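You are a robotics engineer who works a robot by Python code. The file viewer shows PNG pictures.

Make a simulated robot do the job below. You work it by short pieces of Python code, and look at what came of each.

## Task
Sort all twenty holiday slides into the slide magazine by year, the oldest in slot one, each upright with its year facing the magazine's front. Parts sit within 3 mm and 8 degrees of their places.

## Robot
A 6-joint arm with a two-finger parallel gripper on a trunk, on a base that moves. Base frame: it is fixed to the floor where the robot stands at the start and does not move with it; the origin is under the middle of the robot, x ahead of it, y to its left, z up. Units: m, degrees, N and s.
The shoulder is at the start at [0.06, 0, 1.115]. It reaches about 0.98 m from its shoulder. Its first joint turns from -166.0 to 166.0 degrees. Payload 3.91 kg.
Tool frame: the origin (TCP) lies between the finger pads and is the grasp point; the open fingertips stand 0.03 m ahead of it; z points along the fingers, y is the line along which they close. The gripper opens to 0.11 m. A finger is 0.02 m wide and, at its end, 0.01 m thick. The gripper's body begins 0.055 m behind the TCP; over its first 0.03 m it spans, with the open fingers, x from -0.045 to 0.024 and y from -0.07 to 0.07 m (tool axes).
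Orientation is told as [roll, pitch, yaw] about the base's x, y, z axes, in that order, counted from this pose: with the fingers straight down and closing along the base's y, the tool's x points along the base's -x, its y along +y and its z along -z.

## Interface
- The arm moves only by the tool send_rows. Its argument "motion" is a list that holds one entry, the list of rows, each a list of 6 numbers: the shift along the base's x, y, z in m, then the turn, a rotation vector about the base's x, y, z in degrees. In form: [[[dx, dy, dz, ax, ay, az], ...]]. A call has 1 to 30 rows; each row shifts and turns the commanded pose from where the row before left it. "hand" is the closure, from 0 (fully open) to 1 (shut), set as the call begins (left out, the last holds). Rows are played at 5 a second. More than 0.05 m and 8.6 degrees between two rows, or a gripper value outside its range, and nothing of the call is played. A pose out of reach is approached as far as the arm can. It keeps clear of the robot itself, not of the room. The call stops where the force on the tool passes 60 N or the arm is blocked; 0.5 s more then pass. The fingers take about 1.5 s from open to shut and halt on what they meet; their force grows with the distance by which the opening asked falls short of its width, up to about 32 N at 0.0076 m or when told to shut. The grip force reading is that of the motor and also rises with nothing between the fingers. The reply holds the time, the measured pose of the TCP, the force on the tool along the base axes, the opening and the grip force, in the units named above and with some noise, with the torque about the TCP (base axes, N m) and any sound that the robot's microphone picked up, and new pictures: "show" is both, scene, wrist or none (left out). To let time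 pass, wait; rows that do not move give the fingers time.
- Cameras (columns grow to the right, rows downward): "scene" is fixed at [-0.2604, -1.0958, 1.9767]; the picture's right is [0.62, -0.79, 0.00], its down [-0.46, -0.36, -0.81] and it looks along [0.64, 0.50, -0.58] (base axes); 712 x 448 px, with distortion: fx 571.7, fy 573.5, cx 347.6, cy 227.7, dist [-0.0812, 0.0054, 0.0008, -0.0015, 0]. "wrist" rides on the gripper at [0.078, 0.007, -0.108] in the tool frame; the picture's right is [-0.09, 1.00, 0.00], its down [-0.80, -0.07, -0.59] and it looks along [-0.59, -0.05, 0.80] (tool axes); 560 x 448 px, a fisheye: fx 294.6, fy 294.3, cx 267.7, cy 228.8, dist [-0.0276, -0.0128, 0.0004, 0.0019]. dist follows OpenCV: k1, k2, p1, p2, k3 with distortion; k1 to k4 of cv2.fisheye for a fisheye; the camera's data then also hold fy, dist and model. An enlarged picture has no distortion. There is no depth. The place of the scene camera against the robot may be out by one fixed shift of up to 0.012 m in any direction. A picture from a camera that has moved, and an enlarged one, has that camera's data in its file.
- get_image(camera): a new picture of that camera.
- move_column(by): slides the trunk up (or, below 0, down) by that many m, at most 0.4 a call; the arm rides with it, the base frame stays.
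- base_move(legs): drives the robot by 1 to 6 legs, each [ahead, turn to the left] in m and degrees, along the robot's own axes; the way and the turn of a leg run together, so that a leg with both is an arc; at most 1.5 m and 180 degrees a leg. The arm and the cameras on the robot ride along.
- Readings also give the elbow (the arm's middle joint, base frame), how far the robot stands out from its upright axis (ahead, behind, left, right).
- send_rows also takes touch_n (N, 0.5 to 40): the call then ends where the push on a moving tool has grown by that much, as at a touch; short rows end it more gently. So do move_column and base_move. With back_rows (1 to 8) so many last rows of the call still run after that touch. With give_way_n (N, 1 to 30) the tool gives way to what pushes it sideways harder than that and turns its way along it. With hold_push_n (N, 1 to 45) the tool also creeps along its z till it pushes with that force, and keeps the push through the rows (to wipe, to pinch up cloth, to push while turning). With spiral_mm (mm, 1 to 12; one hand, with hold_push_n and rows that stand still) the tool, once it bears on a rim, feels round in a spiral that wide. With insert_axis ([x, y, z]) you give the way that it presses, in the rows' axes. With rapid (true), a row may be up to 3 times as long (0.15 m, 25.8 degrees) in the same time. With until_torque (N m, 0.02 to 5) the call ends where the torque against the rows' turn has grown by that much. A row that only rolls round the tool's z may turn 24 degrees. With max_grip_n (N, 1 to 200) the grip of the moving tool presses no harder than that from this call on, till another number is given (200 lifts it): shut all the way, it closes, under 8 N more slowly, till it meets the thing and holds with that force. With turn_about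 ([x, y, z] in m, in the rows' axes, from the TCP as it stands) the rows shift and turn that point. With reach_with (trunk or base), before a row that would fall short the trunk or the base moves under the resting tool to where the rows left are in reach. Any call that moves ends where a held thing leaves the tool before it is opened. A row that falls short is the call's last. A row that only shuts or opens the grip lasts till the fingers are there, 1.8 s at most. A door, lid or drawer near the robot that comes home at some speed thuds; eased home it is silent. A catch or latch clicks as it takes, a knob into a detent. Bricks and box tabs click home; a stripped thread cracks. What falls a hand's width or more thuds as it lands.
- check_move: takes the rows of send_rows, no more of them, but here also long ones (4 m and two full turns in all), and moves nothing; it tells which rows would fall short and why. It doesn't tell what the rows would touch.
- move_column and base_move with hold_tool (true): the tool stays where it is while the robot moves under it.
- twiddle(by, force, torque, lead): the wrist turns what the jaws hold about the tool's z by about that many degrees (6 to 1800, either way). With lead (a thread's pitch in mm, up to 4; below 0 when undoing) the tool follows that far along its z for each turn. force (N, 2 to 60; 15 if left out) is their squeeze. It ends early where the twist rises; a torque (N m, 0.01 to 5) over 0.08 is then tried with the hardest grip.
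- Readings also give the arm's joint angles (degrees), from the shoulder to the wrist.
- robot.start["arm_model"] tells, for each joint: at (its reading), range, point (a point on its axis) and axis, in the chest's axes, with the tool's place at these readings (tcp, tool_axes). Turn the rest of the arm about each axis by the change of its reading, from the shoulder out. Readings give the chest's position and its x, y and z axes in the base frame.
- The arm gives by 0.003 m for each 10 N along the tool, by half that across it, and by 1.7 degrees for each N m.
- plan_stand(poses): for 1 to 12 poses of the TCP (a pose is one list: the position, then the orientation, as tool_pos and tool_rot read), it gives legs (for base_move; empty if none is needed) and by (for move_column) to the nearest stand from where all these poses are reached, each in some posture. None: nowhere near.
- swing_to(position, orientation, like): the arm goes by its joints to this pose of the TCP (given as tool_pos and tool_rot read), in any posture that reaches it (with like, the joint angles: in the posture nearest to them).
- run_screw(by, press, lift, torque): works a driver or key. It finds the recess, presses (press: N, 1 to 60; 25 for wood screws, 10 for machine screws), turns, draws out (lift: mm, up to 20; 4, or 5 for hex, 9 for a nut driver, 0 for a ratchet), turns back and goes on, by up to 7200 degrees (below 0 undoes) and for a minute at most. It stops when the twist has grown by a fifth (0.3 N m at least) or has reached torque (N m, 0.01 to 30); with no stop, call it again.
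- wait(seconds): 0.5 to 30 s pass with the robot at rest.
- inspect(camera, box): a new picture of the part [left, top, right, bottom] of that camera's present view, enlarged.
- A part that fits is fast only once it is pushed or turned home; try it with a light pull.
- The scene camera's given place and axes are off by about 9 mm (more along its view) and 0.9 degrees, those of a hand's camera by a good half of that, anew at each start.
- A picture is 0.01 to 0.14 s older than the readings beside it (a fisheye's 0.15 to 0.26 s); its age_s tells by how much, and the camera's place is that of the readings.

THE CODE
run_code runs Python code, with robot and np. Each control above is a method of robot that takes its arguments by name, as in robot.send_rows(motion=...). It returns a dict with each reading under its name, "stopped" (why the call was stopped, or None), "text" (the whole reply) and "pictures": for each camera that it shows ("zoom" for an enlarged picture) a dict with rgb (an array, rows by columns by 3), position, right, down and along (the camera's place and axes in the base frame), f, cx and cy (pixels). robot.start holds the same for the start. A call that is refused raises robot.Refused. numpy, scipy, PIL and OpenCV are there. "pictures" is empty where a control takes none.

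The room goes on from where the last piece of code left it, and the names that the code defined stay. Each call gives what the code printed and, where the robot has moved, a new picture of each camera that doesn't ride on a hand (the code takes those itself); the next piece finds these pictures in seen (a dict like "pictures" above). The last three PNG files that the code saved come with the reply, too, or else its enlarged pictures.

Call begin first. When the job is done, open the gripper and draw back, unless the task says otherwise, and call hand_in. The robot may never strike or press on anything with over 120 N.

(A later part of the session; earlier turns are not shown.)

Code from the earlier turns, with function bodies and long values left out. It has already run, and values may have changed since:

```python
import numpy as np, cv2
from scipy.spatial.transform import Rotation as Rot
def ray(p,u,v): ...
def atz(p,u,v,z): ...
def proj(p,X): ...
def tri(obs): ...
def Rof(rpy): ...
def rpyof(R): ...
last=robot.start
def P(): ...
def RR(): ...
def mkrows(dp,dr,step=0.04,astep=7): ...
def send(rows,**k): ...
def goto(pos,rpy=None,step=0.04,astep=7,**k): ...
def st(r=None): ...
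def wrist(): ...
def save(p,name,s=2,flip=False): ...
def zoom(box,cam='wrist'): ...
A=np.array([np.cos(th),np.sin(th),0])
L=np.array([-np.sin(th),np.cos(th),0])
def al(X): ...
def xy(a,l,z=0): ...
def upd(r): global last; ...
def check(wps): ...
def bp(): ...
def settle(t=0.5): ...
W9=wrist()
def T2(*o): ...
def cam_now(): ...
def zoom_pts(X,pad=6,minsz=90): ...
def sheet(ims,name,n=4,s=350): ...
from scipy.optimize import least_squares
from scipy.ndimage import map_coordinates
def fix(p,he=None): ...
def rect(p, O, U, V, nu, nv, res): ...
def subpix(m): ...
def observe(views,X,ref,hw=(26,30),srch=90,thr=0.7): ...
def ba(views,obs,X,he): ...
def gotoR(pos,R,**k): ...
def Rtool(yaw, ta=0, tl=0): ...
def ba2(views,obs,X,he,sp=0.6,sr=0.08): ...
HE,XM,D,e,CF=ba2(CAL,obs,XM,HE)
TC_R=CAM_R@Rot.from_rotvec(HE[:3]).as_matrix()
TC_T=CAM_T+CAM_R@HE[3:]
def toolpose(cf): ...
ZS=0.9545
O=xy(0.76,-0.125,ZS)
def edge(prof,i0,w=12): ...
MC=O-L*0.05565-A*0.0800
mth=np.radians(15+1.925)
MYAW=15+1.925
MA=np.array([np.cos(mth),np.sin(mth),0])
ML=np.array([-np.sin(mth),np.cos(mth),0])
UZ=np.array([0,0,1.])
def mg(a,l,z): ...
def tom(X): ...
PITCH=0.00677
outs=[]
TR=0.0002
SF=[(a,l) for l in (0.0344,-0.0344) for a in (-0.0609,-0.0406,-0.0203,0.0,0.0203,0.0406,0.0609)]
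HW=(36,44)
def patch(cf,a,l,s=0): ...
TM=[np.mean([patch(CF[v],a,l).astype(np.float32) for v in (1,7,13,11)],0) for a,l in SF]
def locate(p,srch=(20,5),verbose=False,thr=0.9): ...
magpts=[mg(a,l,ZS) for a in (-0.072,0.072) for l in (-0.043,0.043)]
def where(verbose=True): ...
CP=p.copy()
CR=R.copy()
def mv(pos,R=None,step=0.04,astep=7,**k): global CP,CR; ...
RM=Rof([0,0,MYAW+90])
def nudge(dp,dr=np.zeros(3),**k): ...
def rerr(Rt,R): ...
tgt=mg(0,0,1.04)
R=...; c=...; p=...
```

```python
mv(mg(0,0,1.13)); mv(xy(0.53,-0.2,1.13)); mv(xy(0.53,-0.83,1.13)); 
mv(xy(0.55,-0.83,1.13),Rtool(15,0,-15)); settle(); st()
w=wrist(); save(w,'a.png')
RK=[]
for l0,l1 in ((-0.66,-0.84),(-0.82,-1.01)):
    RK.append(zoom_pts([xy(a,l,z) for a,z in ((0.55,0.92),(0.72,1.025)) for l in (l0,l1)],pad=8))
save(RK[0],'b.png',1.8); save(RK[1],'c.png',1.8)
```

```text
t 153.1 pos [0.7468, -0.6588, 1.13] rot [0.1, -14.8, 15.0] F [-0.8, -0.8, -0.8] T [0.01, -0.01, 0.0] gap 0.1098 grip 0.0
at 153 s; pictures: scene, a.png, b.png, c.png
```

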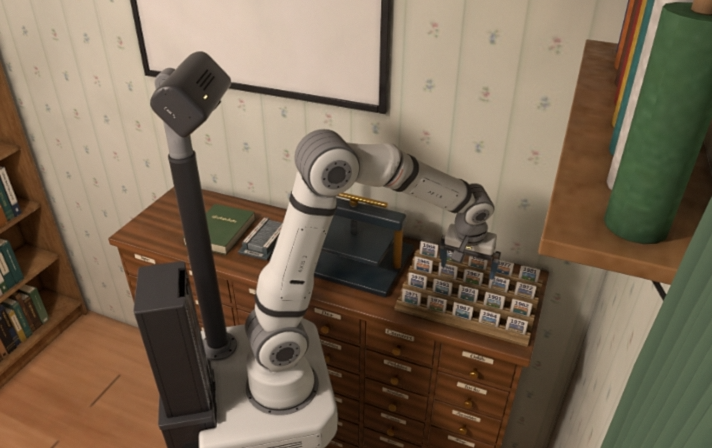

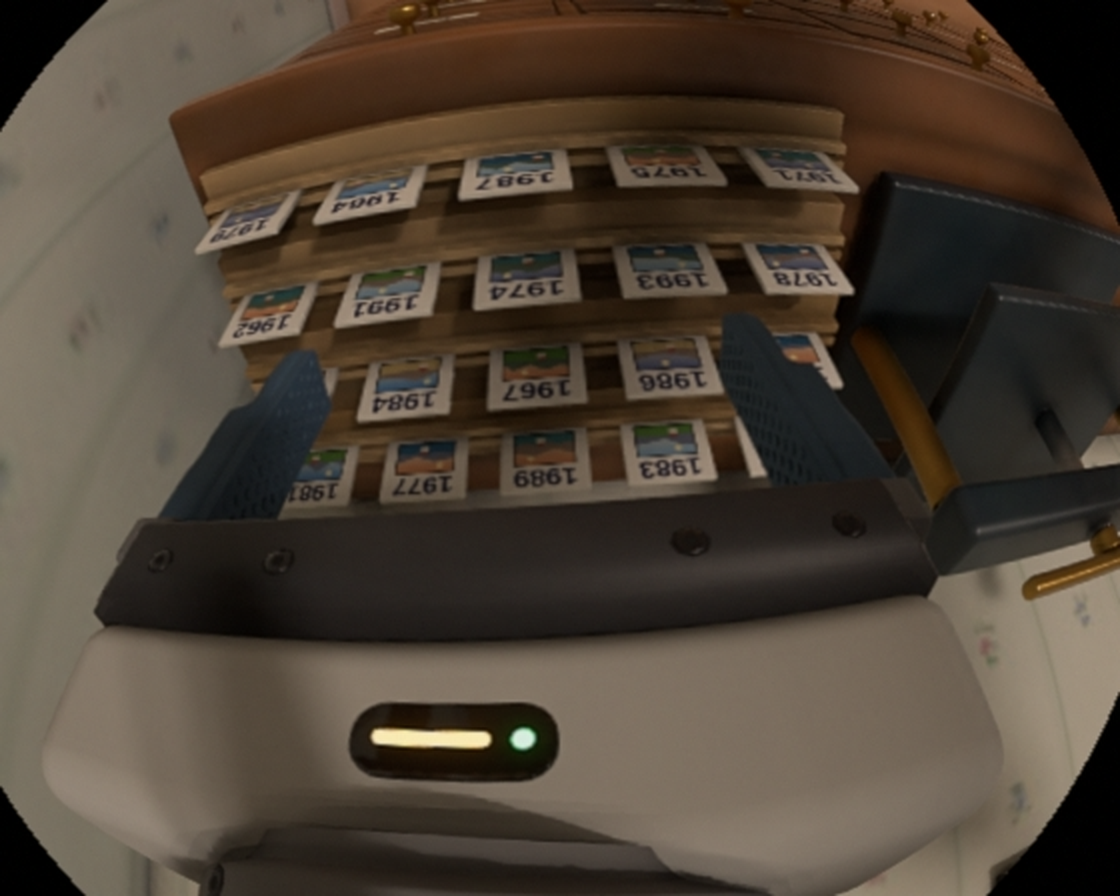

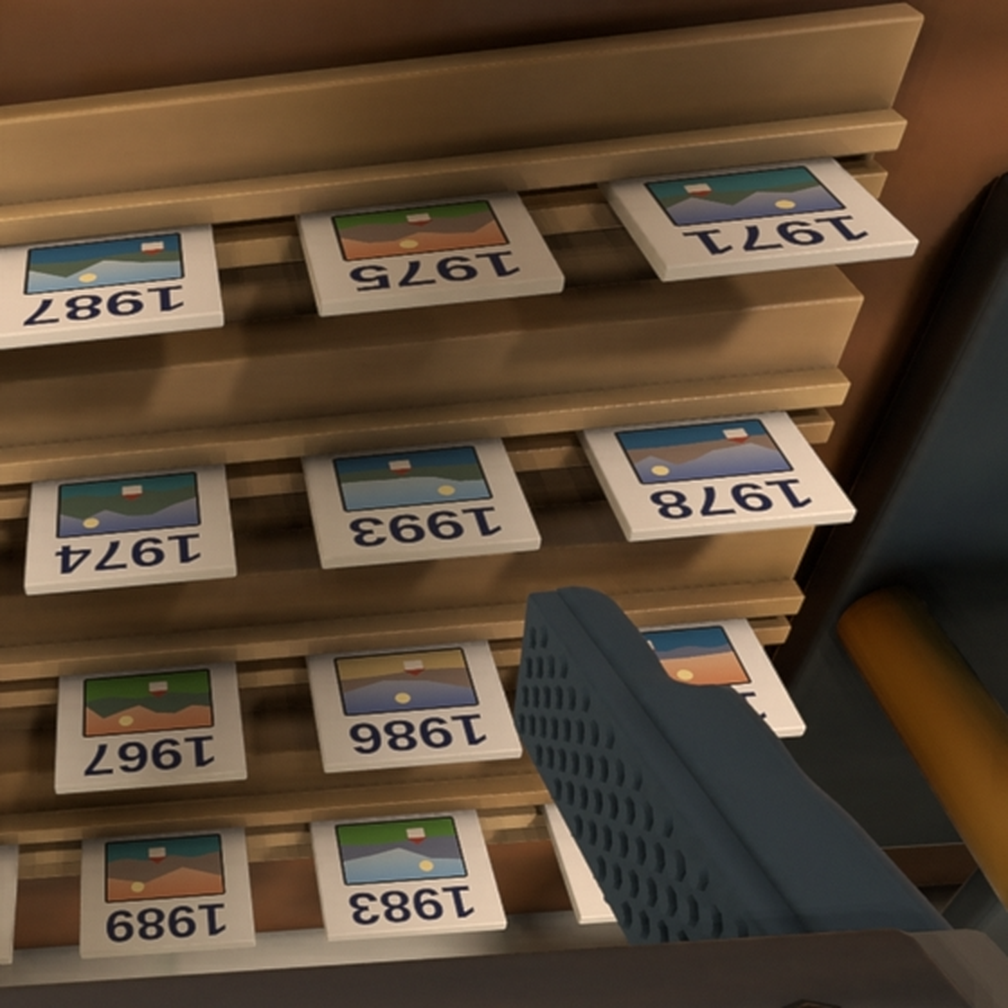

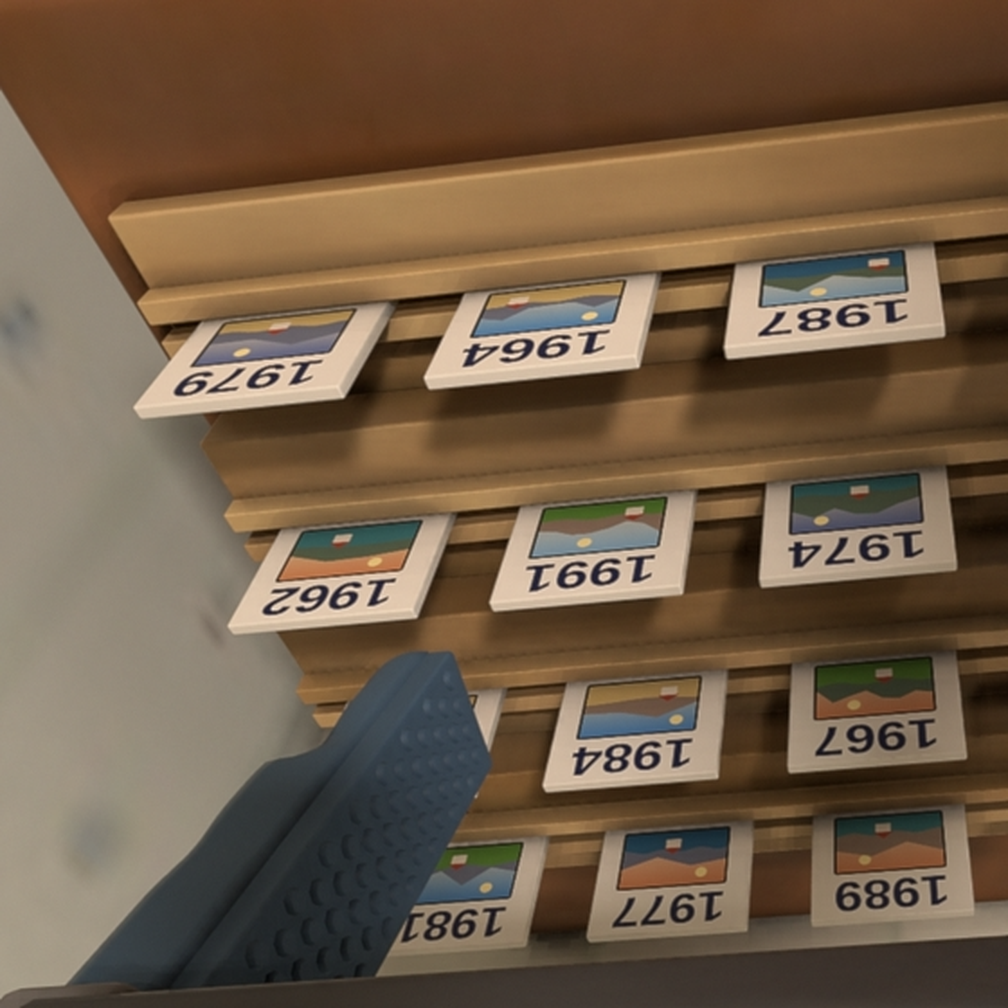

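```python
YEARS=[[1971,1975,1987,1964,1979],[1978,1993,1974,1991,1962],[1965,1986,1967,1984,1972],[1968,1983,1989,1977,1981]]
RV=[[RK[0],RK[1]]]
for (a,l,z,tl) in [(0.60,-0.75,1.17,-10),(0.60,-0.92,1.17,-10),(0.66,-0.83,1.15,0),(0.53,-0.83,1.12,-30)]:
    mv(xy(a,l,z),Rtool(15,0,tl)); settle()
    RV.append([zoom_pts([xy(a,l,z) for a,z in ((0.555,0.92),(0.555,0.97),(0.72,1.025)) for l in (l0,l1)],pad=4) for l0,l1 in ((-0.66,-0.86),(-0.80,-1.01))])
sheet([z for v in RV[1:] for z in v],'a.png',4,400)
save(RV[1][0],'b.png',1.8); save(RV[2][0],'c.png',1.8)
```

```text
at 160 s; pictures: scene, a.png, b.png, c.png
```

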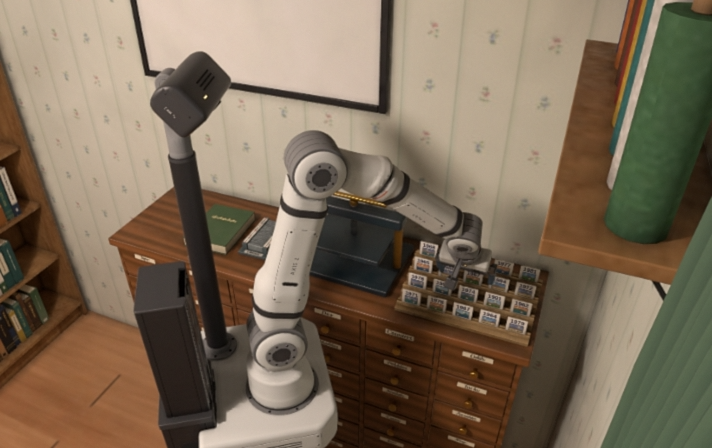

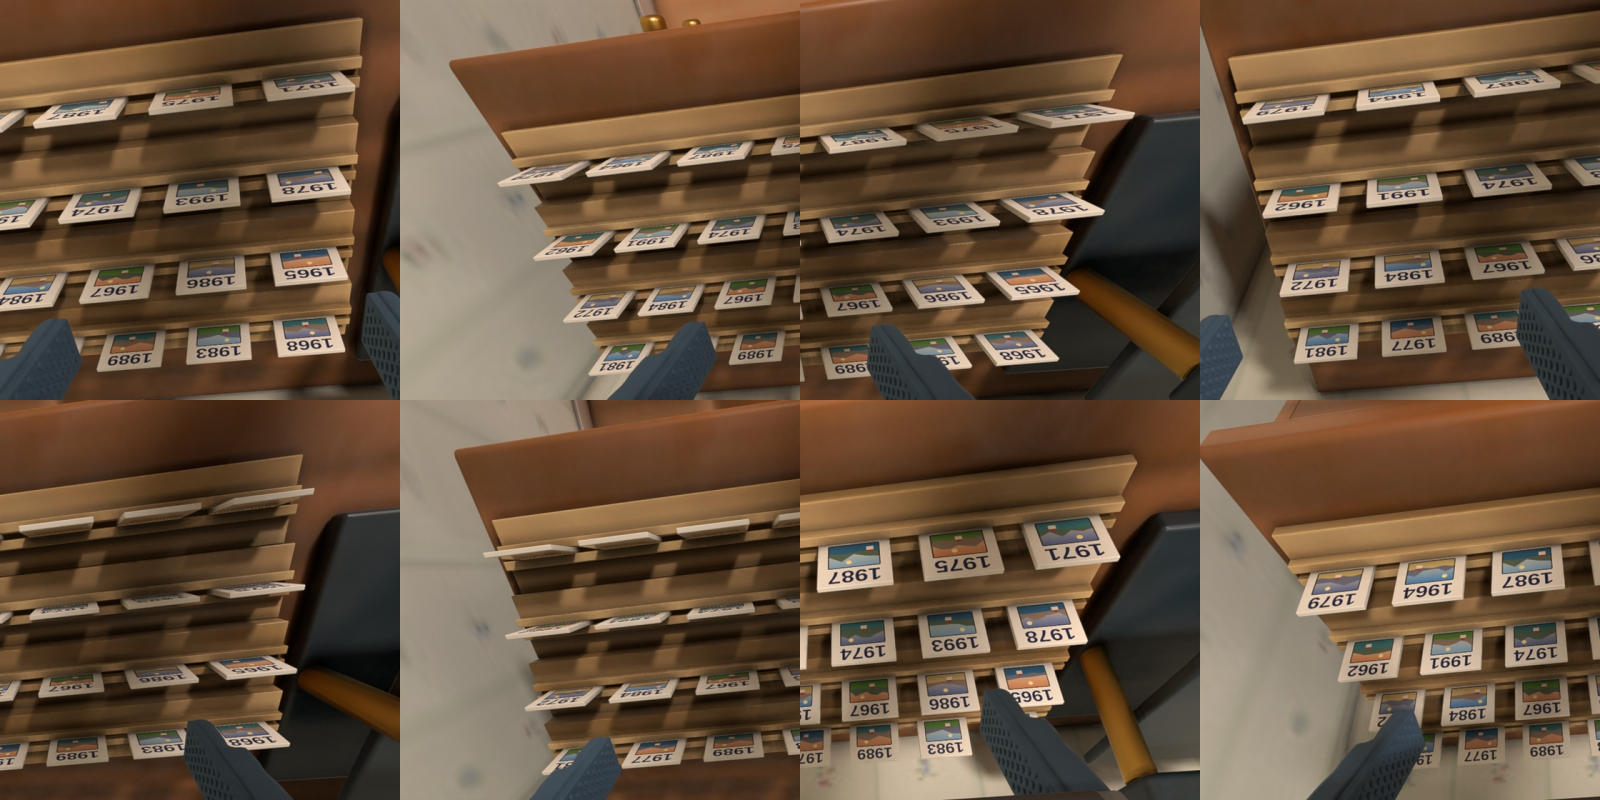

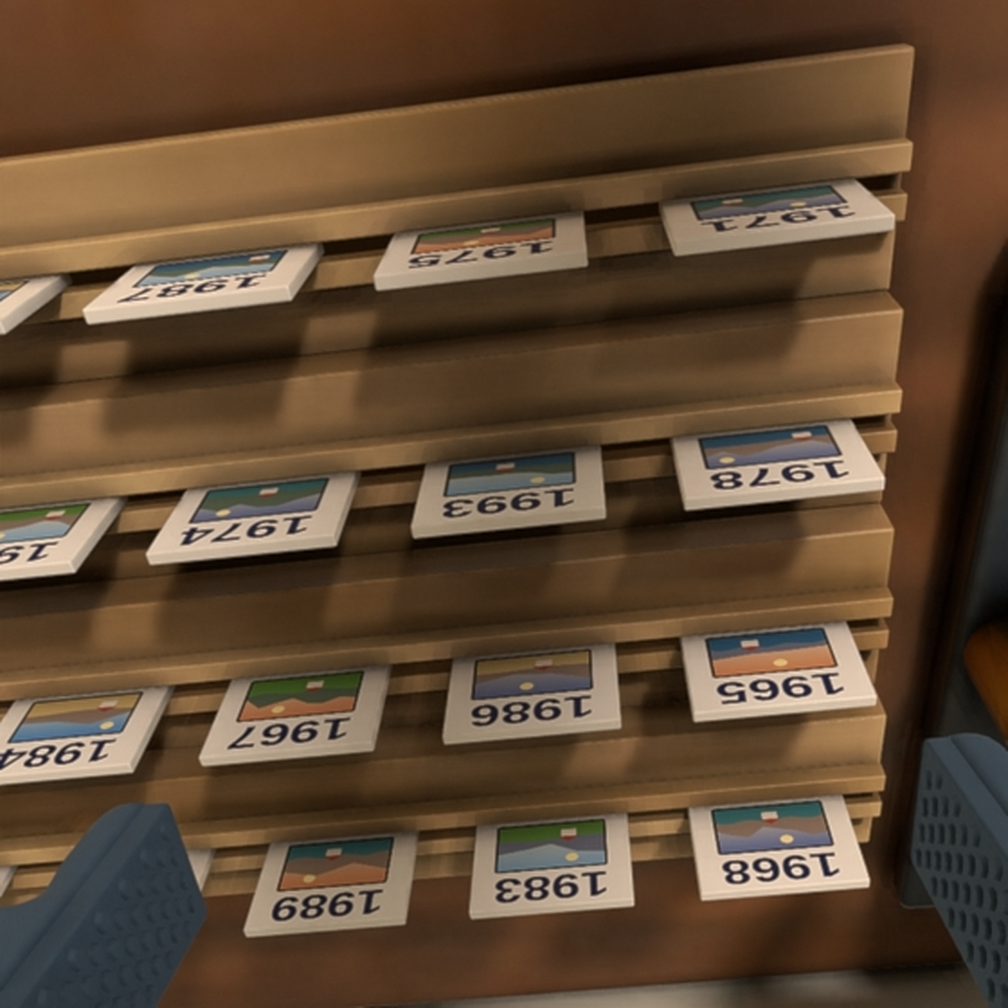

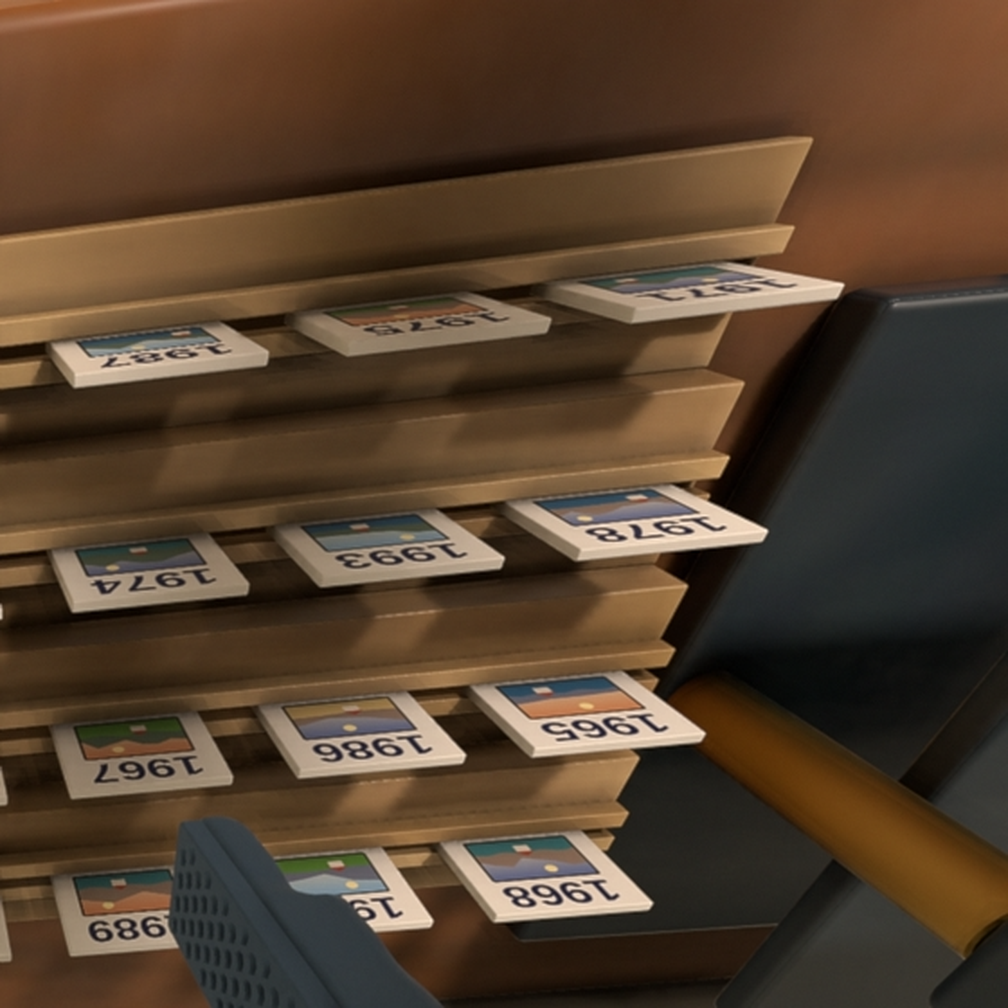

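```python
c1={1971:[(893,230),(675,255)],1978:[(884,489),(686,510)],1965:[(876,704),(694,722)],1968:[(869,887),(702,899)],1987:[(290,300),(86,323)],1974:[(334,546),(149,563)],1967:[(374,751),(202,767)]}
c2={1971:[(840,297),(631,323)],1978:[(765,540),(579,560)],1965:[(703,741),(533,757)],1968:[(651,910),(495,922)],1987:[(268,364),(74,387)],1974:[(248,594),(73,613)],1967:[(232,783),(72,799)]}
def sc(u,s=1.8): return ((u[0]+.5)/s-.5,(u[1]+.5)/s-.5)
for y in c1:
    Xs=[tri([(fix(RV[1][0]),*sc(c1[y][i])),(fix(RV[2][0]),*sc(c2[y][i]))]) for i in (0,1)]
    print(y,al(Xs[0][0]),al(Xs[1][0]),np.linalg.norm(Xs[0][0]-Xs[1][0]).round(4),Xs[0][1])
for a,b in [((912,45),(811,138)),((911,141),(794,225)),((906,193),(0,0)),((902,389),(728,455)),((892,597),(675,646))]:
    if b[0]: print(al(tri([(fix(RV[1][0]),*sc(a)),(fix(RV[2][0]),*sc(b))])[0]))
```

```text
1971 [ 0.5678 -0.6645  0.977 ] [ 0.5682 -0.7142  0.9762] 0.0497 [array([ 0.2, -2.4]), array([-0.9,  2.3])]
1978 [ 0.6178 -0.6642  0.9951] [ 0.6181 -0.714   0.9953] 0.0498 [array([ 0.1, -1.6]), array([-0.4,  1.6])]
1965 [ 0.6679 -0.6642  1.0134] [ 0.6683 -0.7141  1.0135] 0.05 [array([-0. , -0.9]), array([-0.1,  0.8])]
1968 [ 0.7182 -0.6642  1.0319] [ 0.7186 -0.7138  1.0311] 0.0496 [array([-0. , -0.6]), array([-0. ,  0.6])]
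1987 [ 0.5682 -0.8053  0.9765] [ 0.5684 -0.8554  0.9758] 0.0501 [array([-0.4, -1.9]), array([-0.2,  1.9])]
1974 [ 0.6185 -0.8054  0.995 ] [ 0.6189 -0.8552  0.9939] 0.0498 [array([-0.2, -1.3]), array([-0. ,  1.3])]
1967 [ 0.6692 -0.8049  1.0121] [ 0.6696 -0.8551  1.0123] 0.0502 [array([-0.2, -1.3]), array([0. , 1.2])]
[ 0.5416 -0.6516  0.9245]
[ 0.5585 -0.6514  0.9332]
[ 0.6093 -0.6506  0.9504]
[ 0.6589 -0.6512  0.9699]
at 160 s; pictures: none, as the robot has not moved
```

```python
outs=[]
for vi in (16,17):
    im=rect(CF[vi],mg(-0.0738,0.05,0.962),-ML,-UZ,1000,550,0.0001).copy()
    for l in (-0.025,0.025): im[::6,int(round((0.05-l)/0.0001))]=(0,255,0)
    for z in (0.95,0.94,0.93,0.92): im[int(round((0.962-z)/0.0001)),::8]=(255,0,0)
    outs.append(im); print(tom(CF[vi]['position']))
save(np.vstack(outs),'a.png',1)
```

```text
[-0.1829  0.0156  1.1576]
[-0.0965  0.1009  1.1741]
at 160 s; pictures: a.png
```

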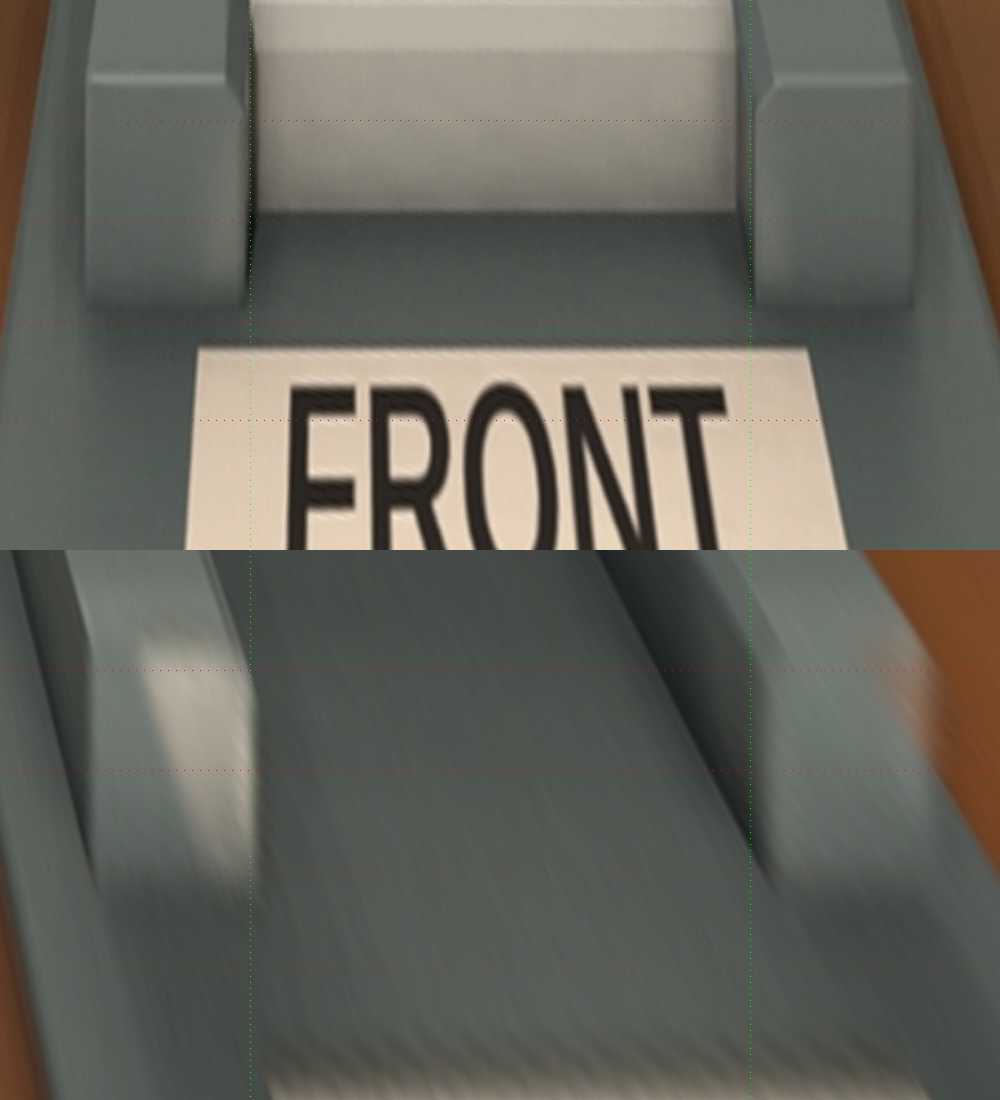

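```python
RRK=Rof([0,0,105])
def rackpos(r,c): return xy(0.5665+0.0503*r,-0.6893-0.0706*c,0.9765+0.018*r)
WHERE={y:(r,c) for r,row in enumerate(YEARS) for c,y in enumerate(row)}
ORDER=sorted(WHERE); SLOT={y:i+1 for i,y in enumerate(ORDER)}; print(SLOT)
def gap2hand(g): return 1-g/0.11
mv(xy(0.56,-0.80,1.14),Rtool(15)); mv(xy(0.60,-0.80,1.14),RRK,hand=gap2hand(0.016))
s=rackpos(*WHERE[1993])
mv(s+UZ*0.045); settle(); st()
def toolcam(p):
    # the same picture, with its camera given in the tool frame
    return dict(p,position=TC_T,right=TC_R[:,0],down=TC_R[:,1],along=TC_R[:,2])
def cam_now():
    R=RR()
    return dict(W9,position=P()+R@TC_T,right=R@TC_R[:,0],down=R@TC_R[:,1],along=R@TC_R[:,2])
SW,SH,STH=0.050,0.050,0.003
def boxpts(top,R):
    # R columns: width dir, normal, down
    return np.array([top+R@np.array([x*SW/2,y*STH/2,z*SH]) for x in (-1,1) for y in (-1,1) for z in (0,1)])
BE=[(0,1),(2,3),(4,5),(6,7),(0,2),(1,3),(4,6),(5,7),(0,4),(1,5),(2,6),(3,7)]
def draw(p,segs,s=2,col=(0,255,0),im=None):
    if im is None: im=cv2.resize(p['rgb'],None,fx=s,fy=s,interpolation=cv2.INTER_CUBIC)
    for a,b in segs:
        uv=(proj(p,[a,b])+.5)*s-.5
        cv2.line(im,tuple(np.round(uv[0]*16).astype(int)),tuple(np.round(uv[1]*16).astype(int)),col,1,cv2.LINE_AA,4)
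    return im
def boxsegs(top,R): B=boxpts(top,R); return [(B[i],B[j]) for i,j in BE]
z=zoom_pts(list(boxpts(s,RRK))+[P()+RR()@np.array([x,y,0.02]) for x in (-.01,.01) for y in (-.02,.02)],pad=10)
im=draw(fix(z),boxsegs(s,RRK))
g=last['finger_gap']/2
fs=[(np.array([x,y,0.03]),np.array([x,y,0.0])) for x in (-.01,.01) for y in (-g,g)]+[(np.array([-.01,y,0.03]),np.array([.01,y,0.03])) for y in (-g,g)]
im=draw(toolcam(z),fs,col=(255,0,0),im=im); save(im,'a.png',1); save(z,'b.png',2)
```

```text
{1962: 1, 1964: 2, 1965: 3, 1967: 4, 1968: 5, 1971: 6, 1972: 7, 1974: 8, 1975: 9, 1977: 10, 1978: 11, 1979: 12, 1981: 13, 1983: 14, 1984: 15, 1986: 16, 1987: 17, 1989: 18, 1991: 19, 1993: 20}
t 166.6 pos [0.7931, -0.5731, 1.0379] rot [0.2, 0.0, 104.6] F [0.3, -0.2, -0.3] T [0.02, -0.02, 0.0] gap 0.0161 grip 0.1
at 167 s; pictures: scene, a.png, b.png
```

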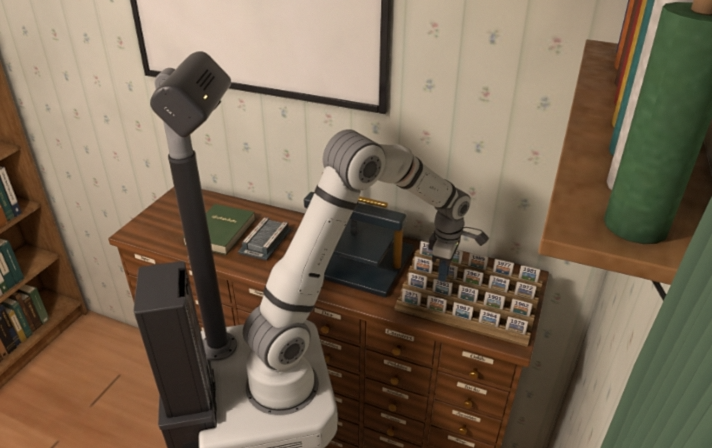

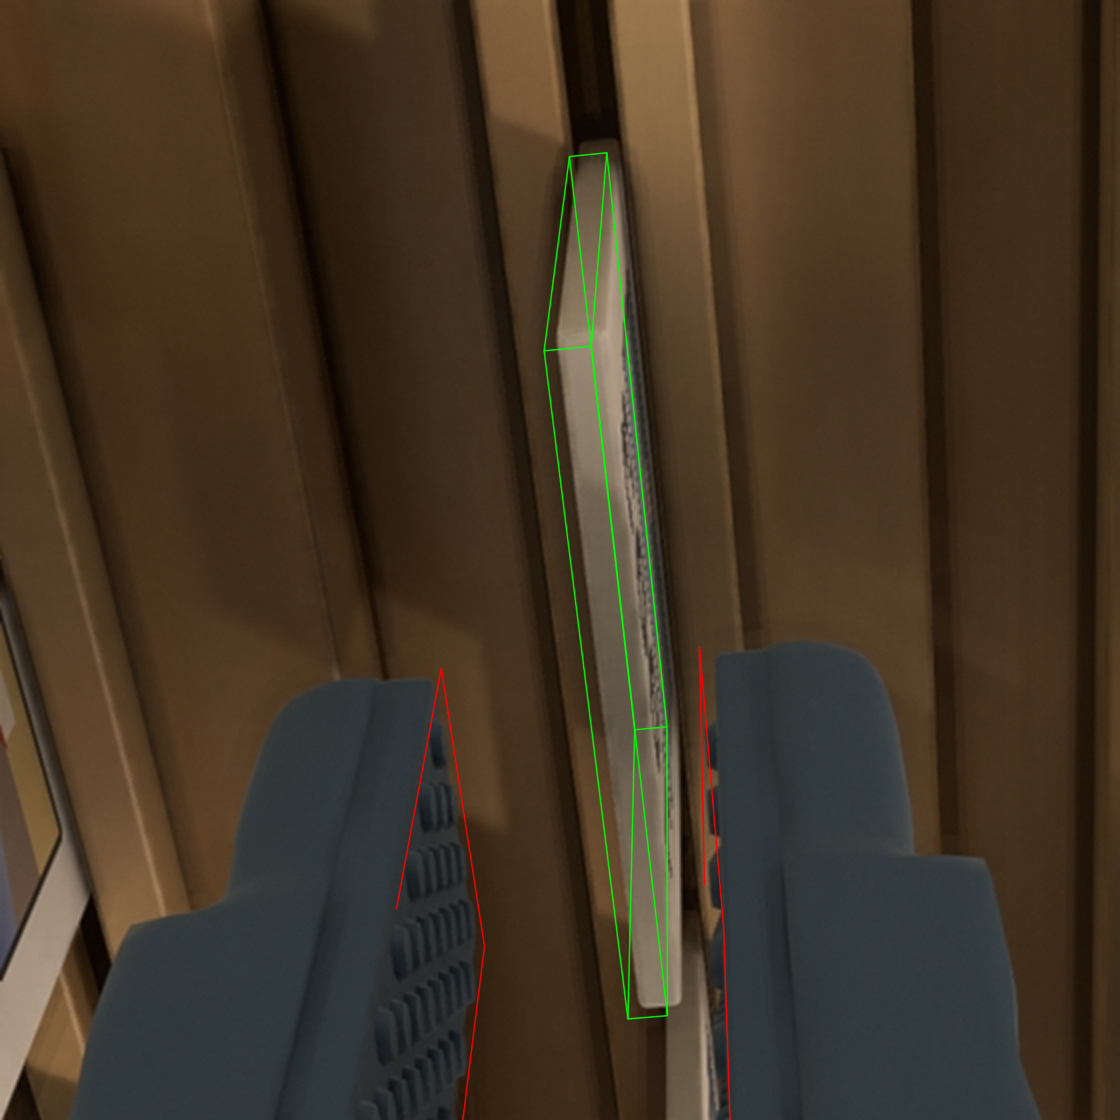

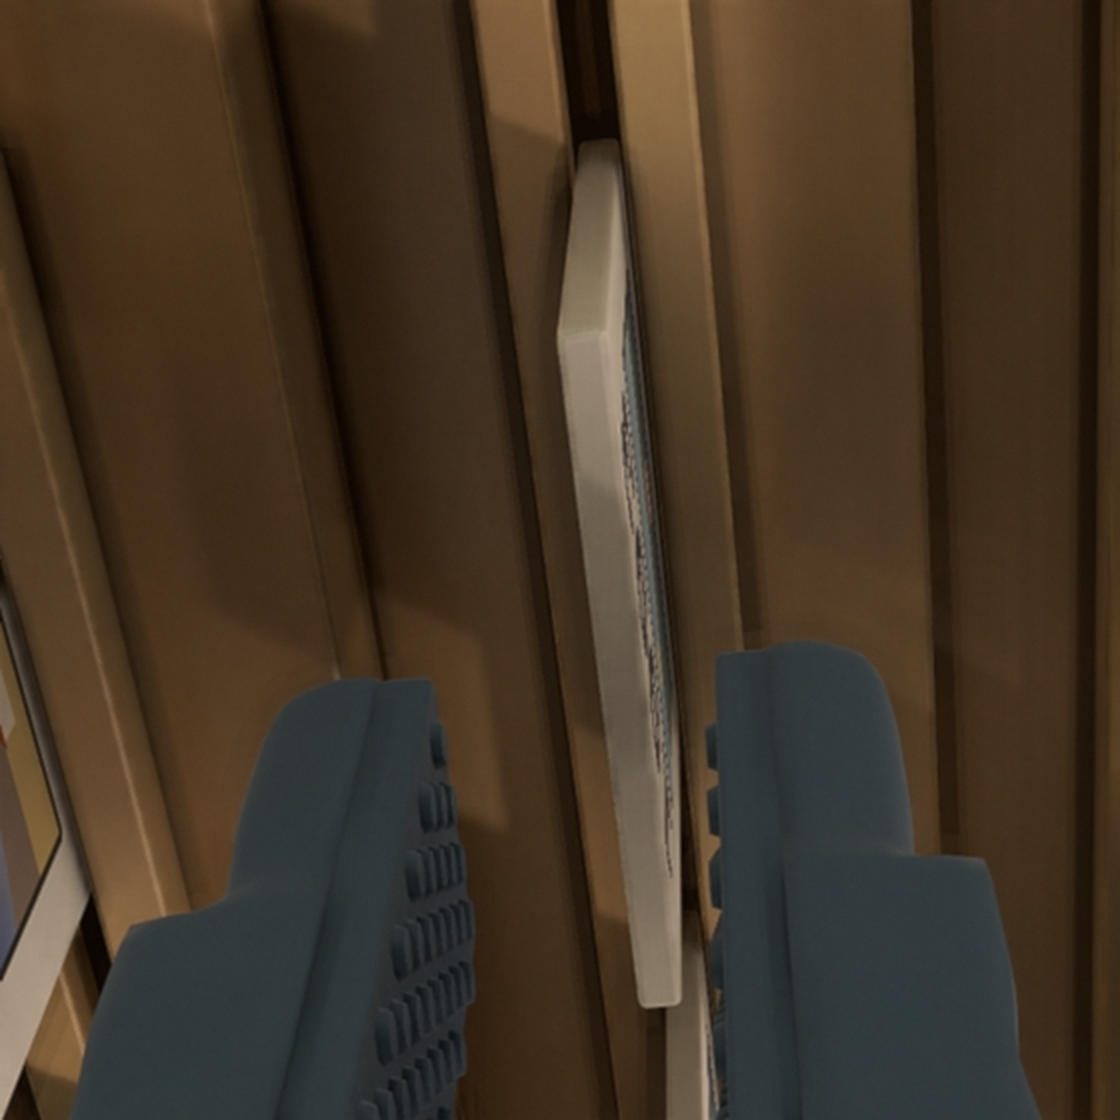

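```python
STH=0.0032
def sl_pts(q,loc):
    # q: x,y,z of the top centre in the tool frame (mm), rotation vector (deg); loc in slide axes (m)
    return np.array(q[:3])/1000+Rot.from_rotvec(q[3:6],degrees=True).apply(loc)
def seg(a,b,n,t0=0.08,t1=0.92):
    a=np.array(a);b=np.array(b); return [(a+(b-a)*t,b-a) for t in np.linspace(t0,t1,n)]
w2,t2=SW/2,STH/2
def edgeset(held):
    E=[]
    def add(s,out,w,name): E.extend([(p,d,np.array(out,float),w,name) for p,d in s])
    add(seg((w2,-t2,0),(-w2,-t2,0),6 if held else 14,0.04,0.22 if held else 0.95),(0,-1,0),1,'tb')
    add(seg((w2,-t2,0),(w2,-t2,SH),12,0.05,0.95 if held else 0.75),(0,-1,0),1,'nb')
    add(seg((w2,-t2,SH),(w2,t2,SH),5,0.3,0.7),(1,0,0),1,'bot')
    if held: add(seg((w2,t2,SH),(-w2,t2,SH),8,0.03,0.4),(0,1,0),1,'fb')
    else:
        add(seg((-w2,-t2,0),(-w2,t2,0),5,0.25,0.65),(-1,0,0),1,'far')
        add(seg((-w2,t2,0),(-w2,t2,SH),6,0.03,0.4),(0,1,0),0.5,'ff')
    return E
def fitslide(p,q0,sig,held,ranges=(22,8,4)):
    c=toolcam(p); g=cv2.GaussianBlur(p['rgb'][...,2].astype(np.float32),(0,0),0.7); g=np.log(g+25)
    E=edgeset(held); loc=np.array([e[0] for e in E]); q=np.array(q0,float); q0=q.copy(); sig=np.array(sig,float)
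    dirs=np.array([e[1]/np.linalg.norm(e[1]) for e in E]); outs=np.array([e[2] for e in E]); wt=np.array([e[3] for e in E],float)
    k=p['f']/1200
    for rg in ranges:
        uv=proj(c,sl_pts(q,loc)); t=proj(c,sl_pts(q,loc+dirs*1e-4))-uv; o=proj(c,sl_pts(q,loc+outs*1e-4))-uv
        n=np.stack([t[:,1],-t[:,0]],1); n/=np.linalg.norm(n,axis=1)[:,None]; n*=np.sign((n*o).sum(1))[:,None]
        ss=np.arange(-rg*k,rg*k+.01,0.25); pts=uv[:,None]+ss[None,:,None]*n[:,None]
        pr=map_coordinates(g,[pts[...,1],pts[...,0]],order=1,mode='nearest'); gr=-np.gradient(pr,0.25,axis=1)
        sco=gr*np.exp(-0.5*(ss/(rg*k*0.9))**2); j=sco.argmax(1); mag=gr[np.arange(len(j)),j]
        off=np.array([(lambda a,b:(ss[a:b]*np.maximum(gr[i,a:b],0)**2).sum()/max(1e-9,(np.maximum(gr[i,a:b],0)**2).sum()))(max(0,jj-5),jj+6) for i,jj in enumerate(j)])
        tg=uv+off[:,None]*n; ok=mag>0.04
        f=lambda q: np.r_[(((proj(c,sl_pts(q,loc))-tg)*n).sum(1)*wt*ok)/0.5,(q-q0)/sig]
        so=least_squares(f,q,loss='cauchy',f_scale=2.0 if rg<10 else 6.0); q=so.x
    res=((proj(c,sl_pts(q,loc))-tg)*n).sum(1)
    names=np.array([e[4] for e in E]); good={nm:round(float((ok&(np.abs(res)<1.2))[names==nm].mean()),1) for nm in dict.fromkeys(names)}
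    B=sl_pts(q,boxpts(np.zeros(3),np.eye(3)))
    im=draw(c,[(B[i],B[j]) for i,j in BE],s=2)
    for u,o_ in zip(tg,ok): cv2.circle(im,(int(u[0]*2+.5),int(u[1]*2+.5)),2,(255,0,0) if o_ else (0,0,255),-1)
    return q,good,im
def zoom_tool(X,pad=8,minsz=90):
    uv=proj(toolcam(W9),np.array(X)); lo=uv.min(0)-pad; hi=uv.max(0)+pad; c=(lo+hi)/2; h=max((hi-lo).max(),minsz)/2
    return zoom([max(0,c[0]-h),max(0,c[1]-h),c[0]+h,c[1]+h])
def predict(p,top,Rs):
    tp,R=toolpose(fix(p)); return np.r_[R.T@(top-tp)*1000,Rot.from_matrix(R.T@Rs).as_rotvec(degrees=True)]
q0=predict(z,s,RRK); q,good,im=fitslide(z,q0,[2,2,1,2,0.1,1],False); print(q0,q,good); save(im,'a.png',1)
```

```text
[-0.5874  1.1657 44.4173  0.1753 -0.0236 -0.4281] [ 0.5176  2.2169 43.8175  0.1335  0.0576 -0.501 ] {np.str_('tb'): 1.0, np.str_('nb'): 1.0, np.str_('bot'): 1.0, np.str_('far'): 1.0, np.str_('ff'): 1.0}
at 167 s; pictures: a.png
```

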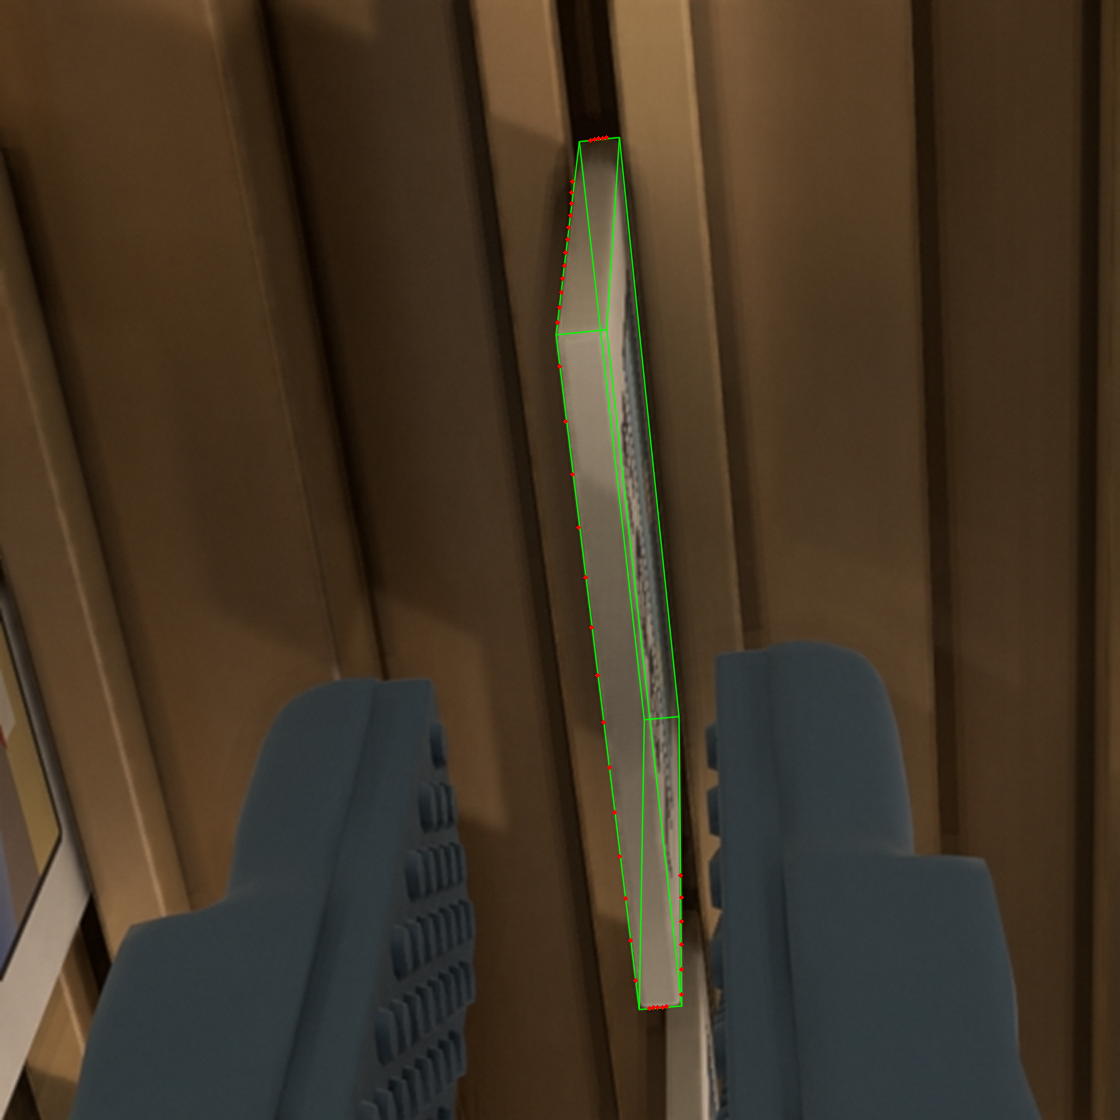

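```python
GZ=22.0
def goodstr(g): return ' '.join(f'{k}:{v}' for k,v in g.items())
def look_slide(q0,held,sig=None):
    B=sl_pts(q0,boxpts(np.zeros(3),np.eye(3)))
    z=zoom_tool(B,pad=14)
    q,good,im=fitslide(z,q0,sig or [2,2,1,2,0.1,1],held)
    return q,good,im,z
d=(q[:3]-[0,0,GZ])/1000
nudge(CR@np.array([d[0],d[1],d[2]]),step=0.01); settle(); st()
q,good,im,z=look_slide(np.r_[0,0,GZ,q[3:]],False); print(q,goodstr(good)); save(im,'a.png',1)
```

```text
t 168.2 pos [0.7903, -0.5753, 1.0169] rot [0.2, 0.0, 104.6] F [-0.7, 0.2, -0.7] T [0.03, 0.01, -0.02] gap 0.0161 grip 0.0
[ 0.0056 -0.6242 21.7297  0.1923  0.0863 -0.4838] tb:0.9 nb:1.0 bot:1.0 far:1.0 ff:1.0
at 168 s; pictures: scene, a.png
```

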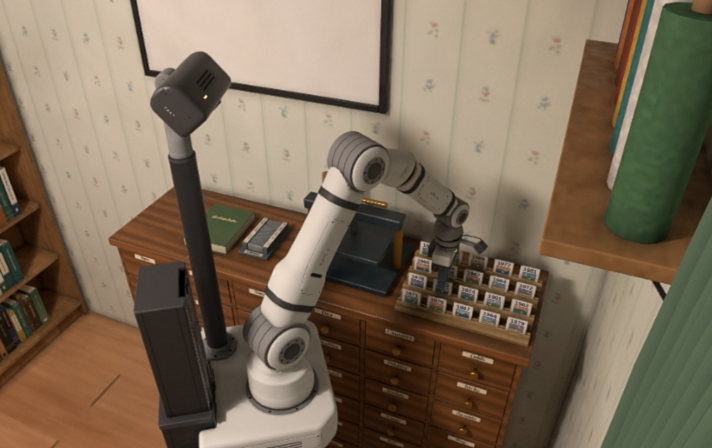

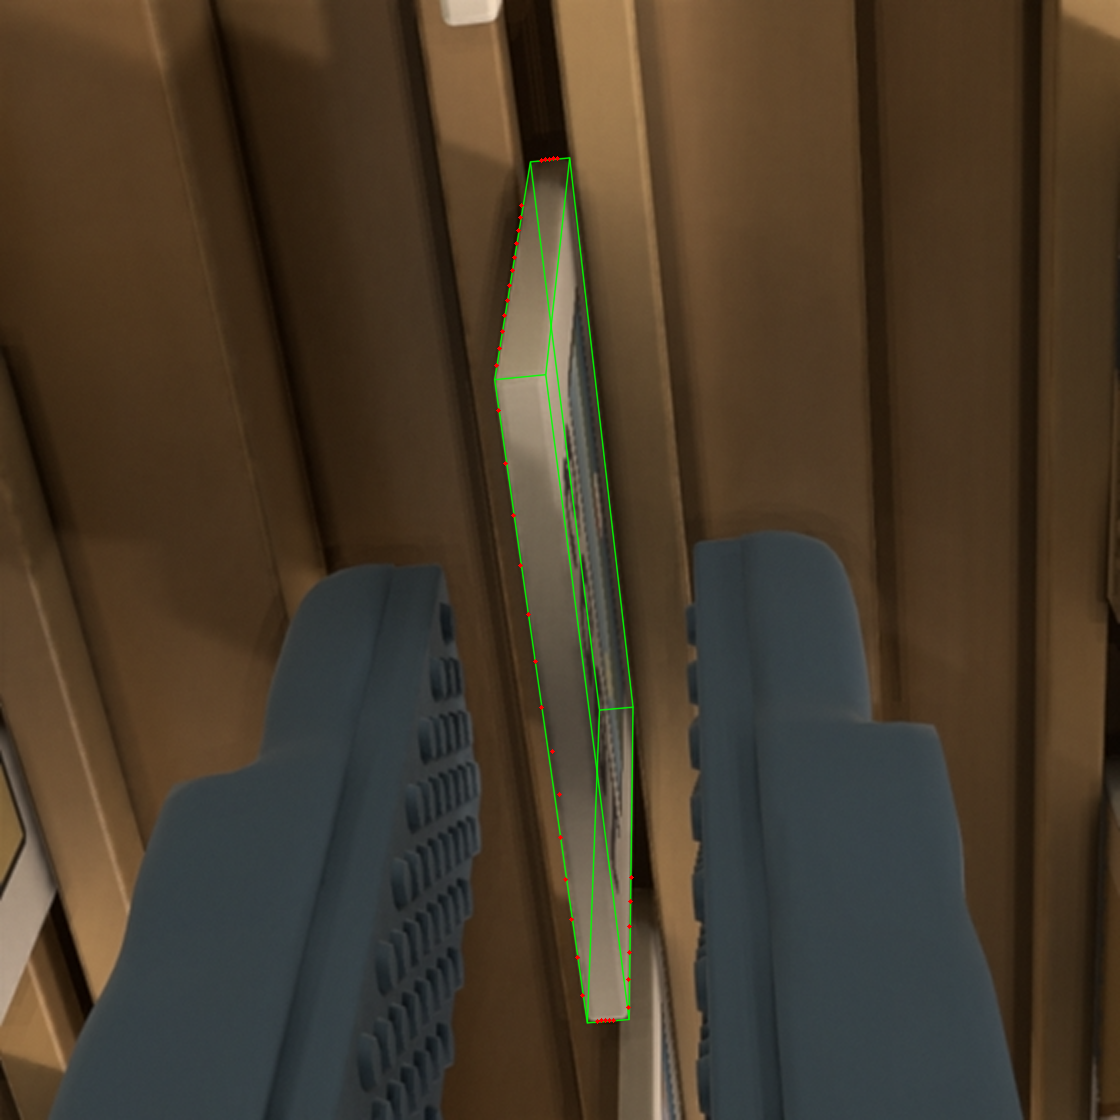

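```python
nudge(CR@np.array([0,-0.0006,0]),CR@np.array([0,0,-0.3])); settle()
q,good,im,z=look_slide(q,False); print(q,goodstr(good)); qg=q.copy()
Z0=[[0.]*6]
r=send(Z0,hand=1.0,max_grip_n=10); st(); settle(); st()
q1,good,im1,z=look_slide(np.r_[q[0],0,q[2],0,q[4],0],True,[1,1,0.3,2,0.1,1]); print(q1,goodstr(good))
nudge(UZ*0.015,step=0.005); st()
nudge(UZ*0.05,step=0.02); settle(); st()
q2,good,im2,z=look_slide(q1,True,[1,1,0.3,2,0.1,1]); print(q2,goodstr(good))
save(im1,'a.png',1); save(im2,'b.png',1)
```

```text
[ 0.2569  0.5704 21.5742  0.1946  0.1118  0.0219] tb:0.9 nb:1.0 bot:1.0 far:1.0 ff:1.0
t 170.4 pos [0.7918, -0.5743, 1.0185] rot [0.0, 0.3, 105.1] F [0.2, -0.4, 1.0] T [0.02, 0.01, 0.0] gap 0.0022 grip 28.0
t 170.9 pos [0.7918, -0.5743, 1.0184] rot [0.1, 0.3, 105.1] F [0.4, 0.2, 1.2] T [0.01, -0.01, -0.01] gap 0.0023 grip 11.1
[ 0.8344 -0.0395 21.6214 -0.273   0.0954 -0.0096] tb:1.0 nb:0.9 bot:1.0 fb:1.0
t 171.9 pos [0.7901, -0.5746, 1.0317] rot [0.0, 0.3, 105.1] F [-0.4, 0.2, 0.1] T [-0.04, -0.02, 0.04] gap 0.0023 grip 10.8
t 173.4 pos [0.7921, -0.5729, 1.0819] rot [0.1, 0.3, 105.1] F [-0.3, -0.1, -0.7] T [0.02, 0.0, -0.01] gap 0.0023 grip 10.3
[ 0.8762 -0.0229 21.64   -0.2178  0.0774 -0.0853] tb:1.0 nb:1.0 bot:1.0 fb:1.0
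at 173 s; pictures: scene, a.png, b.png
```

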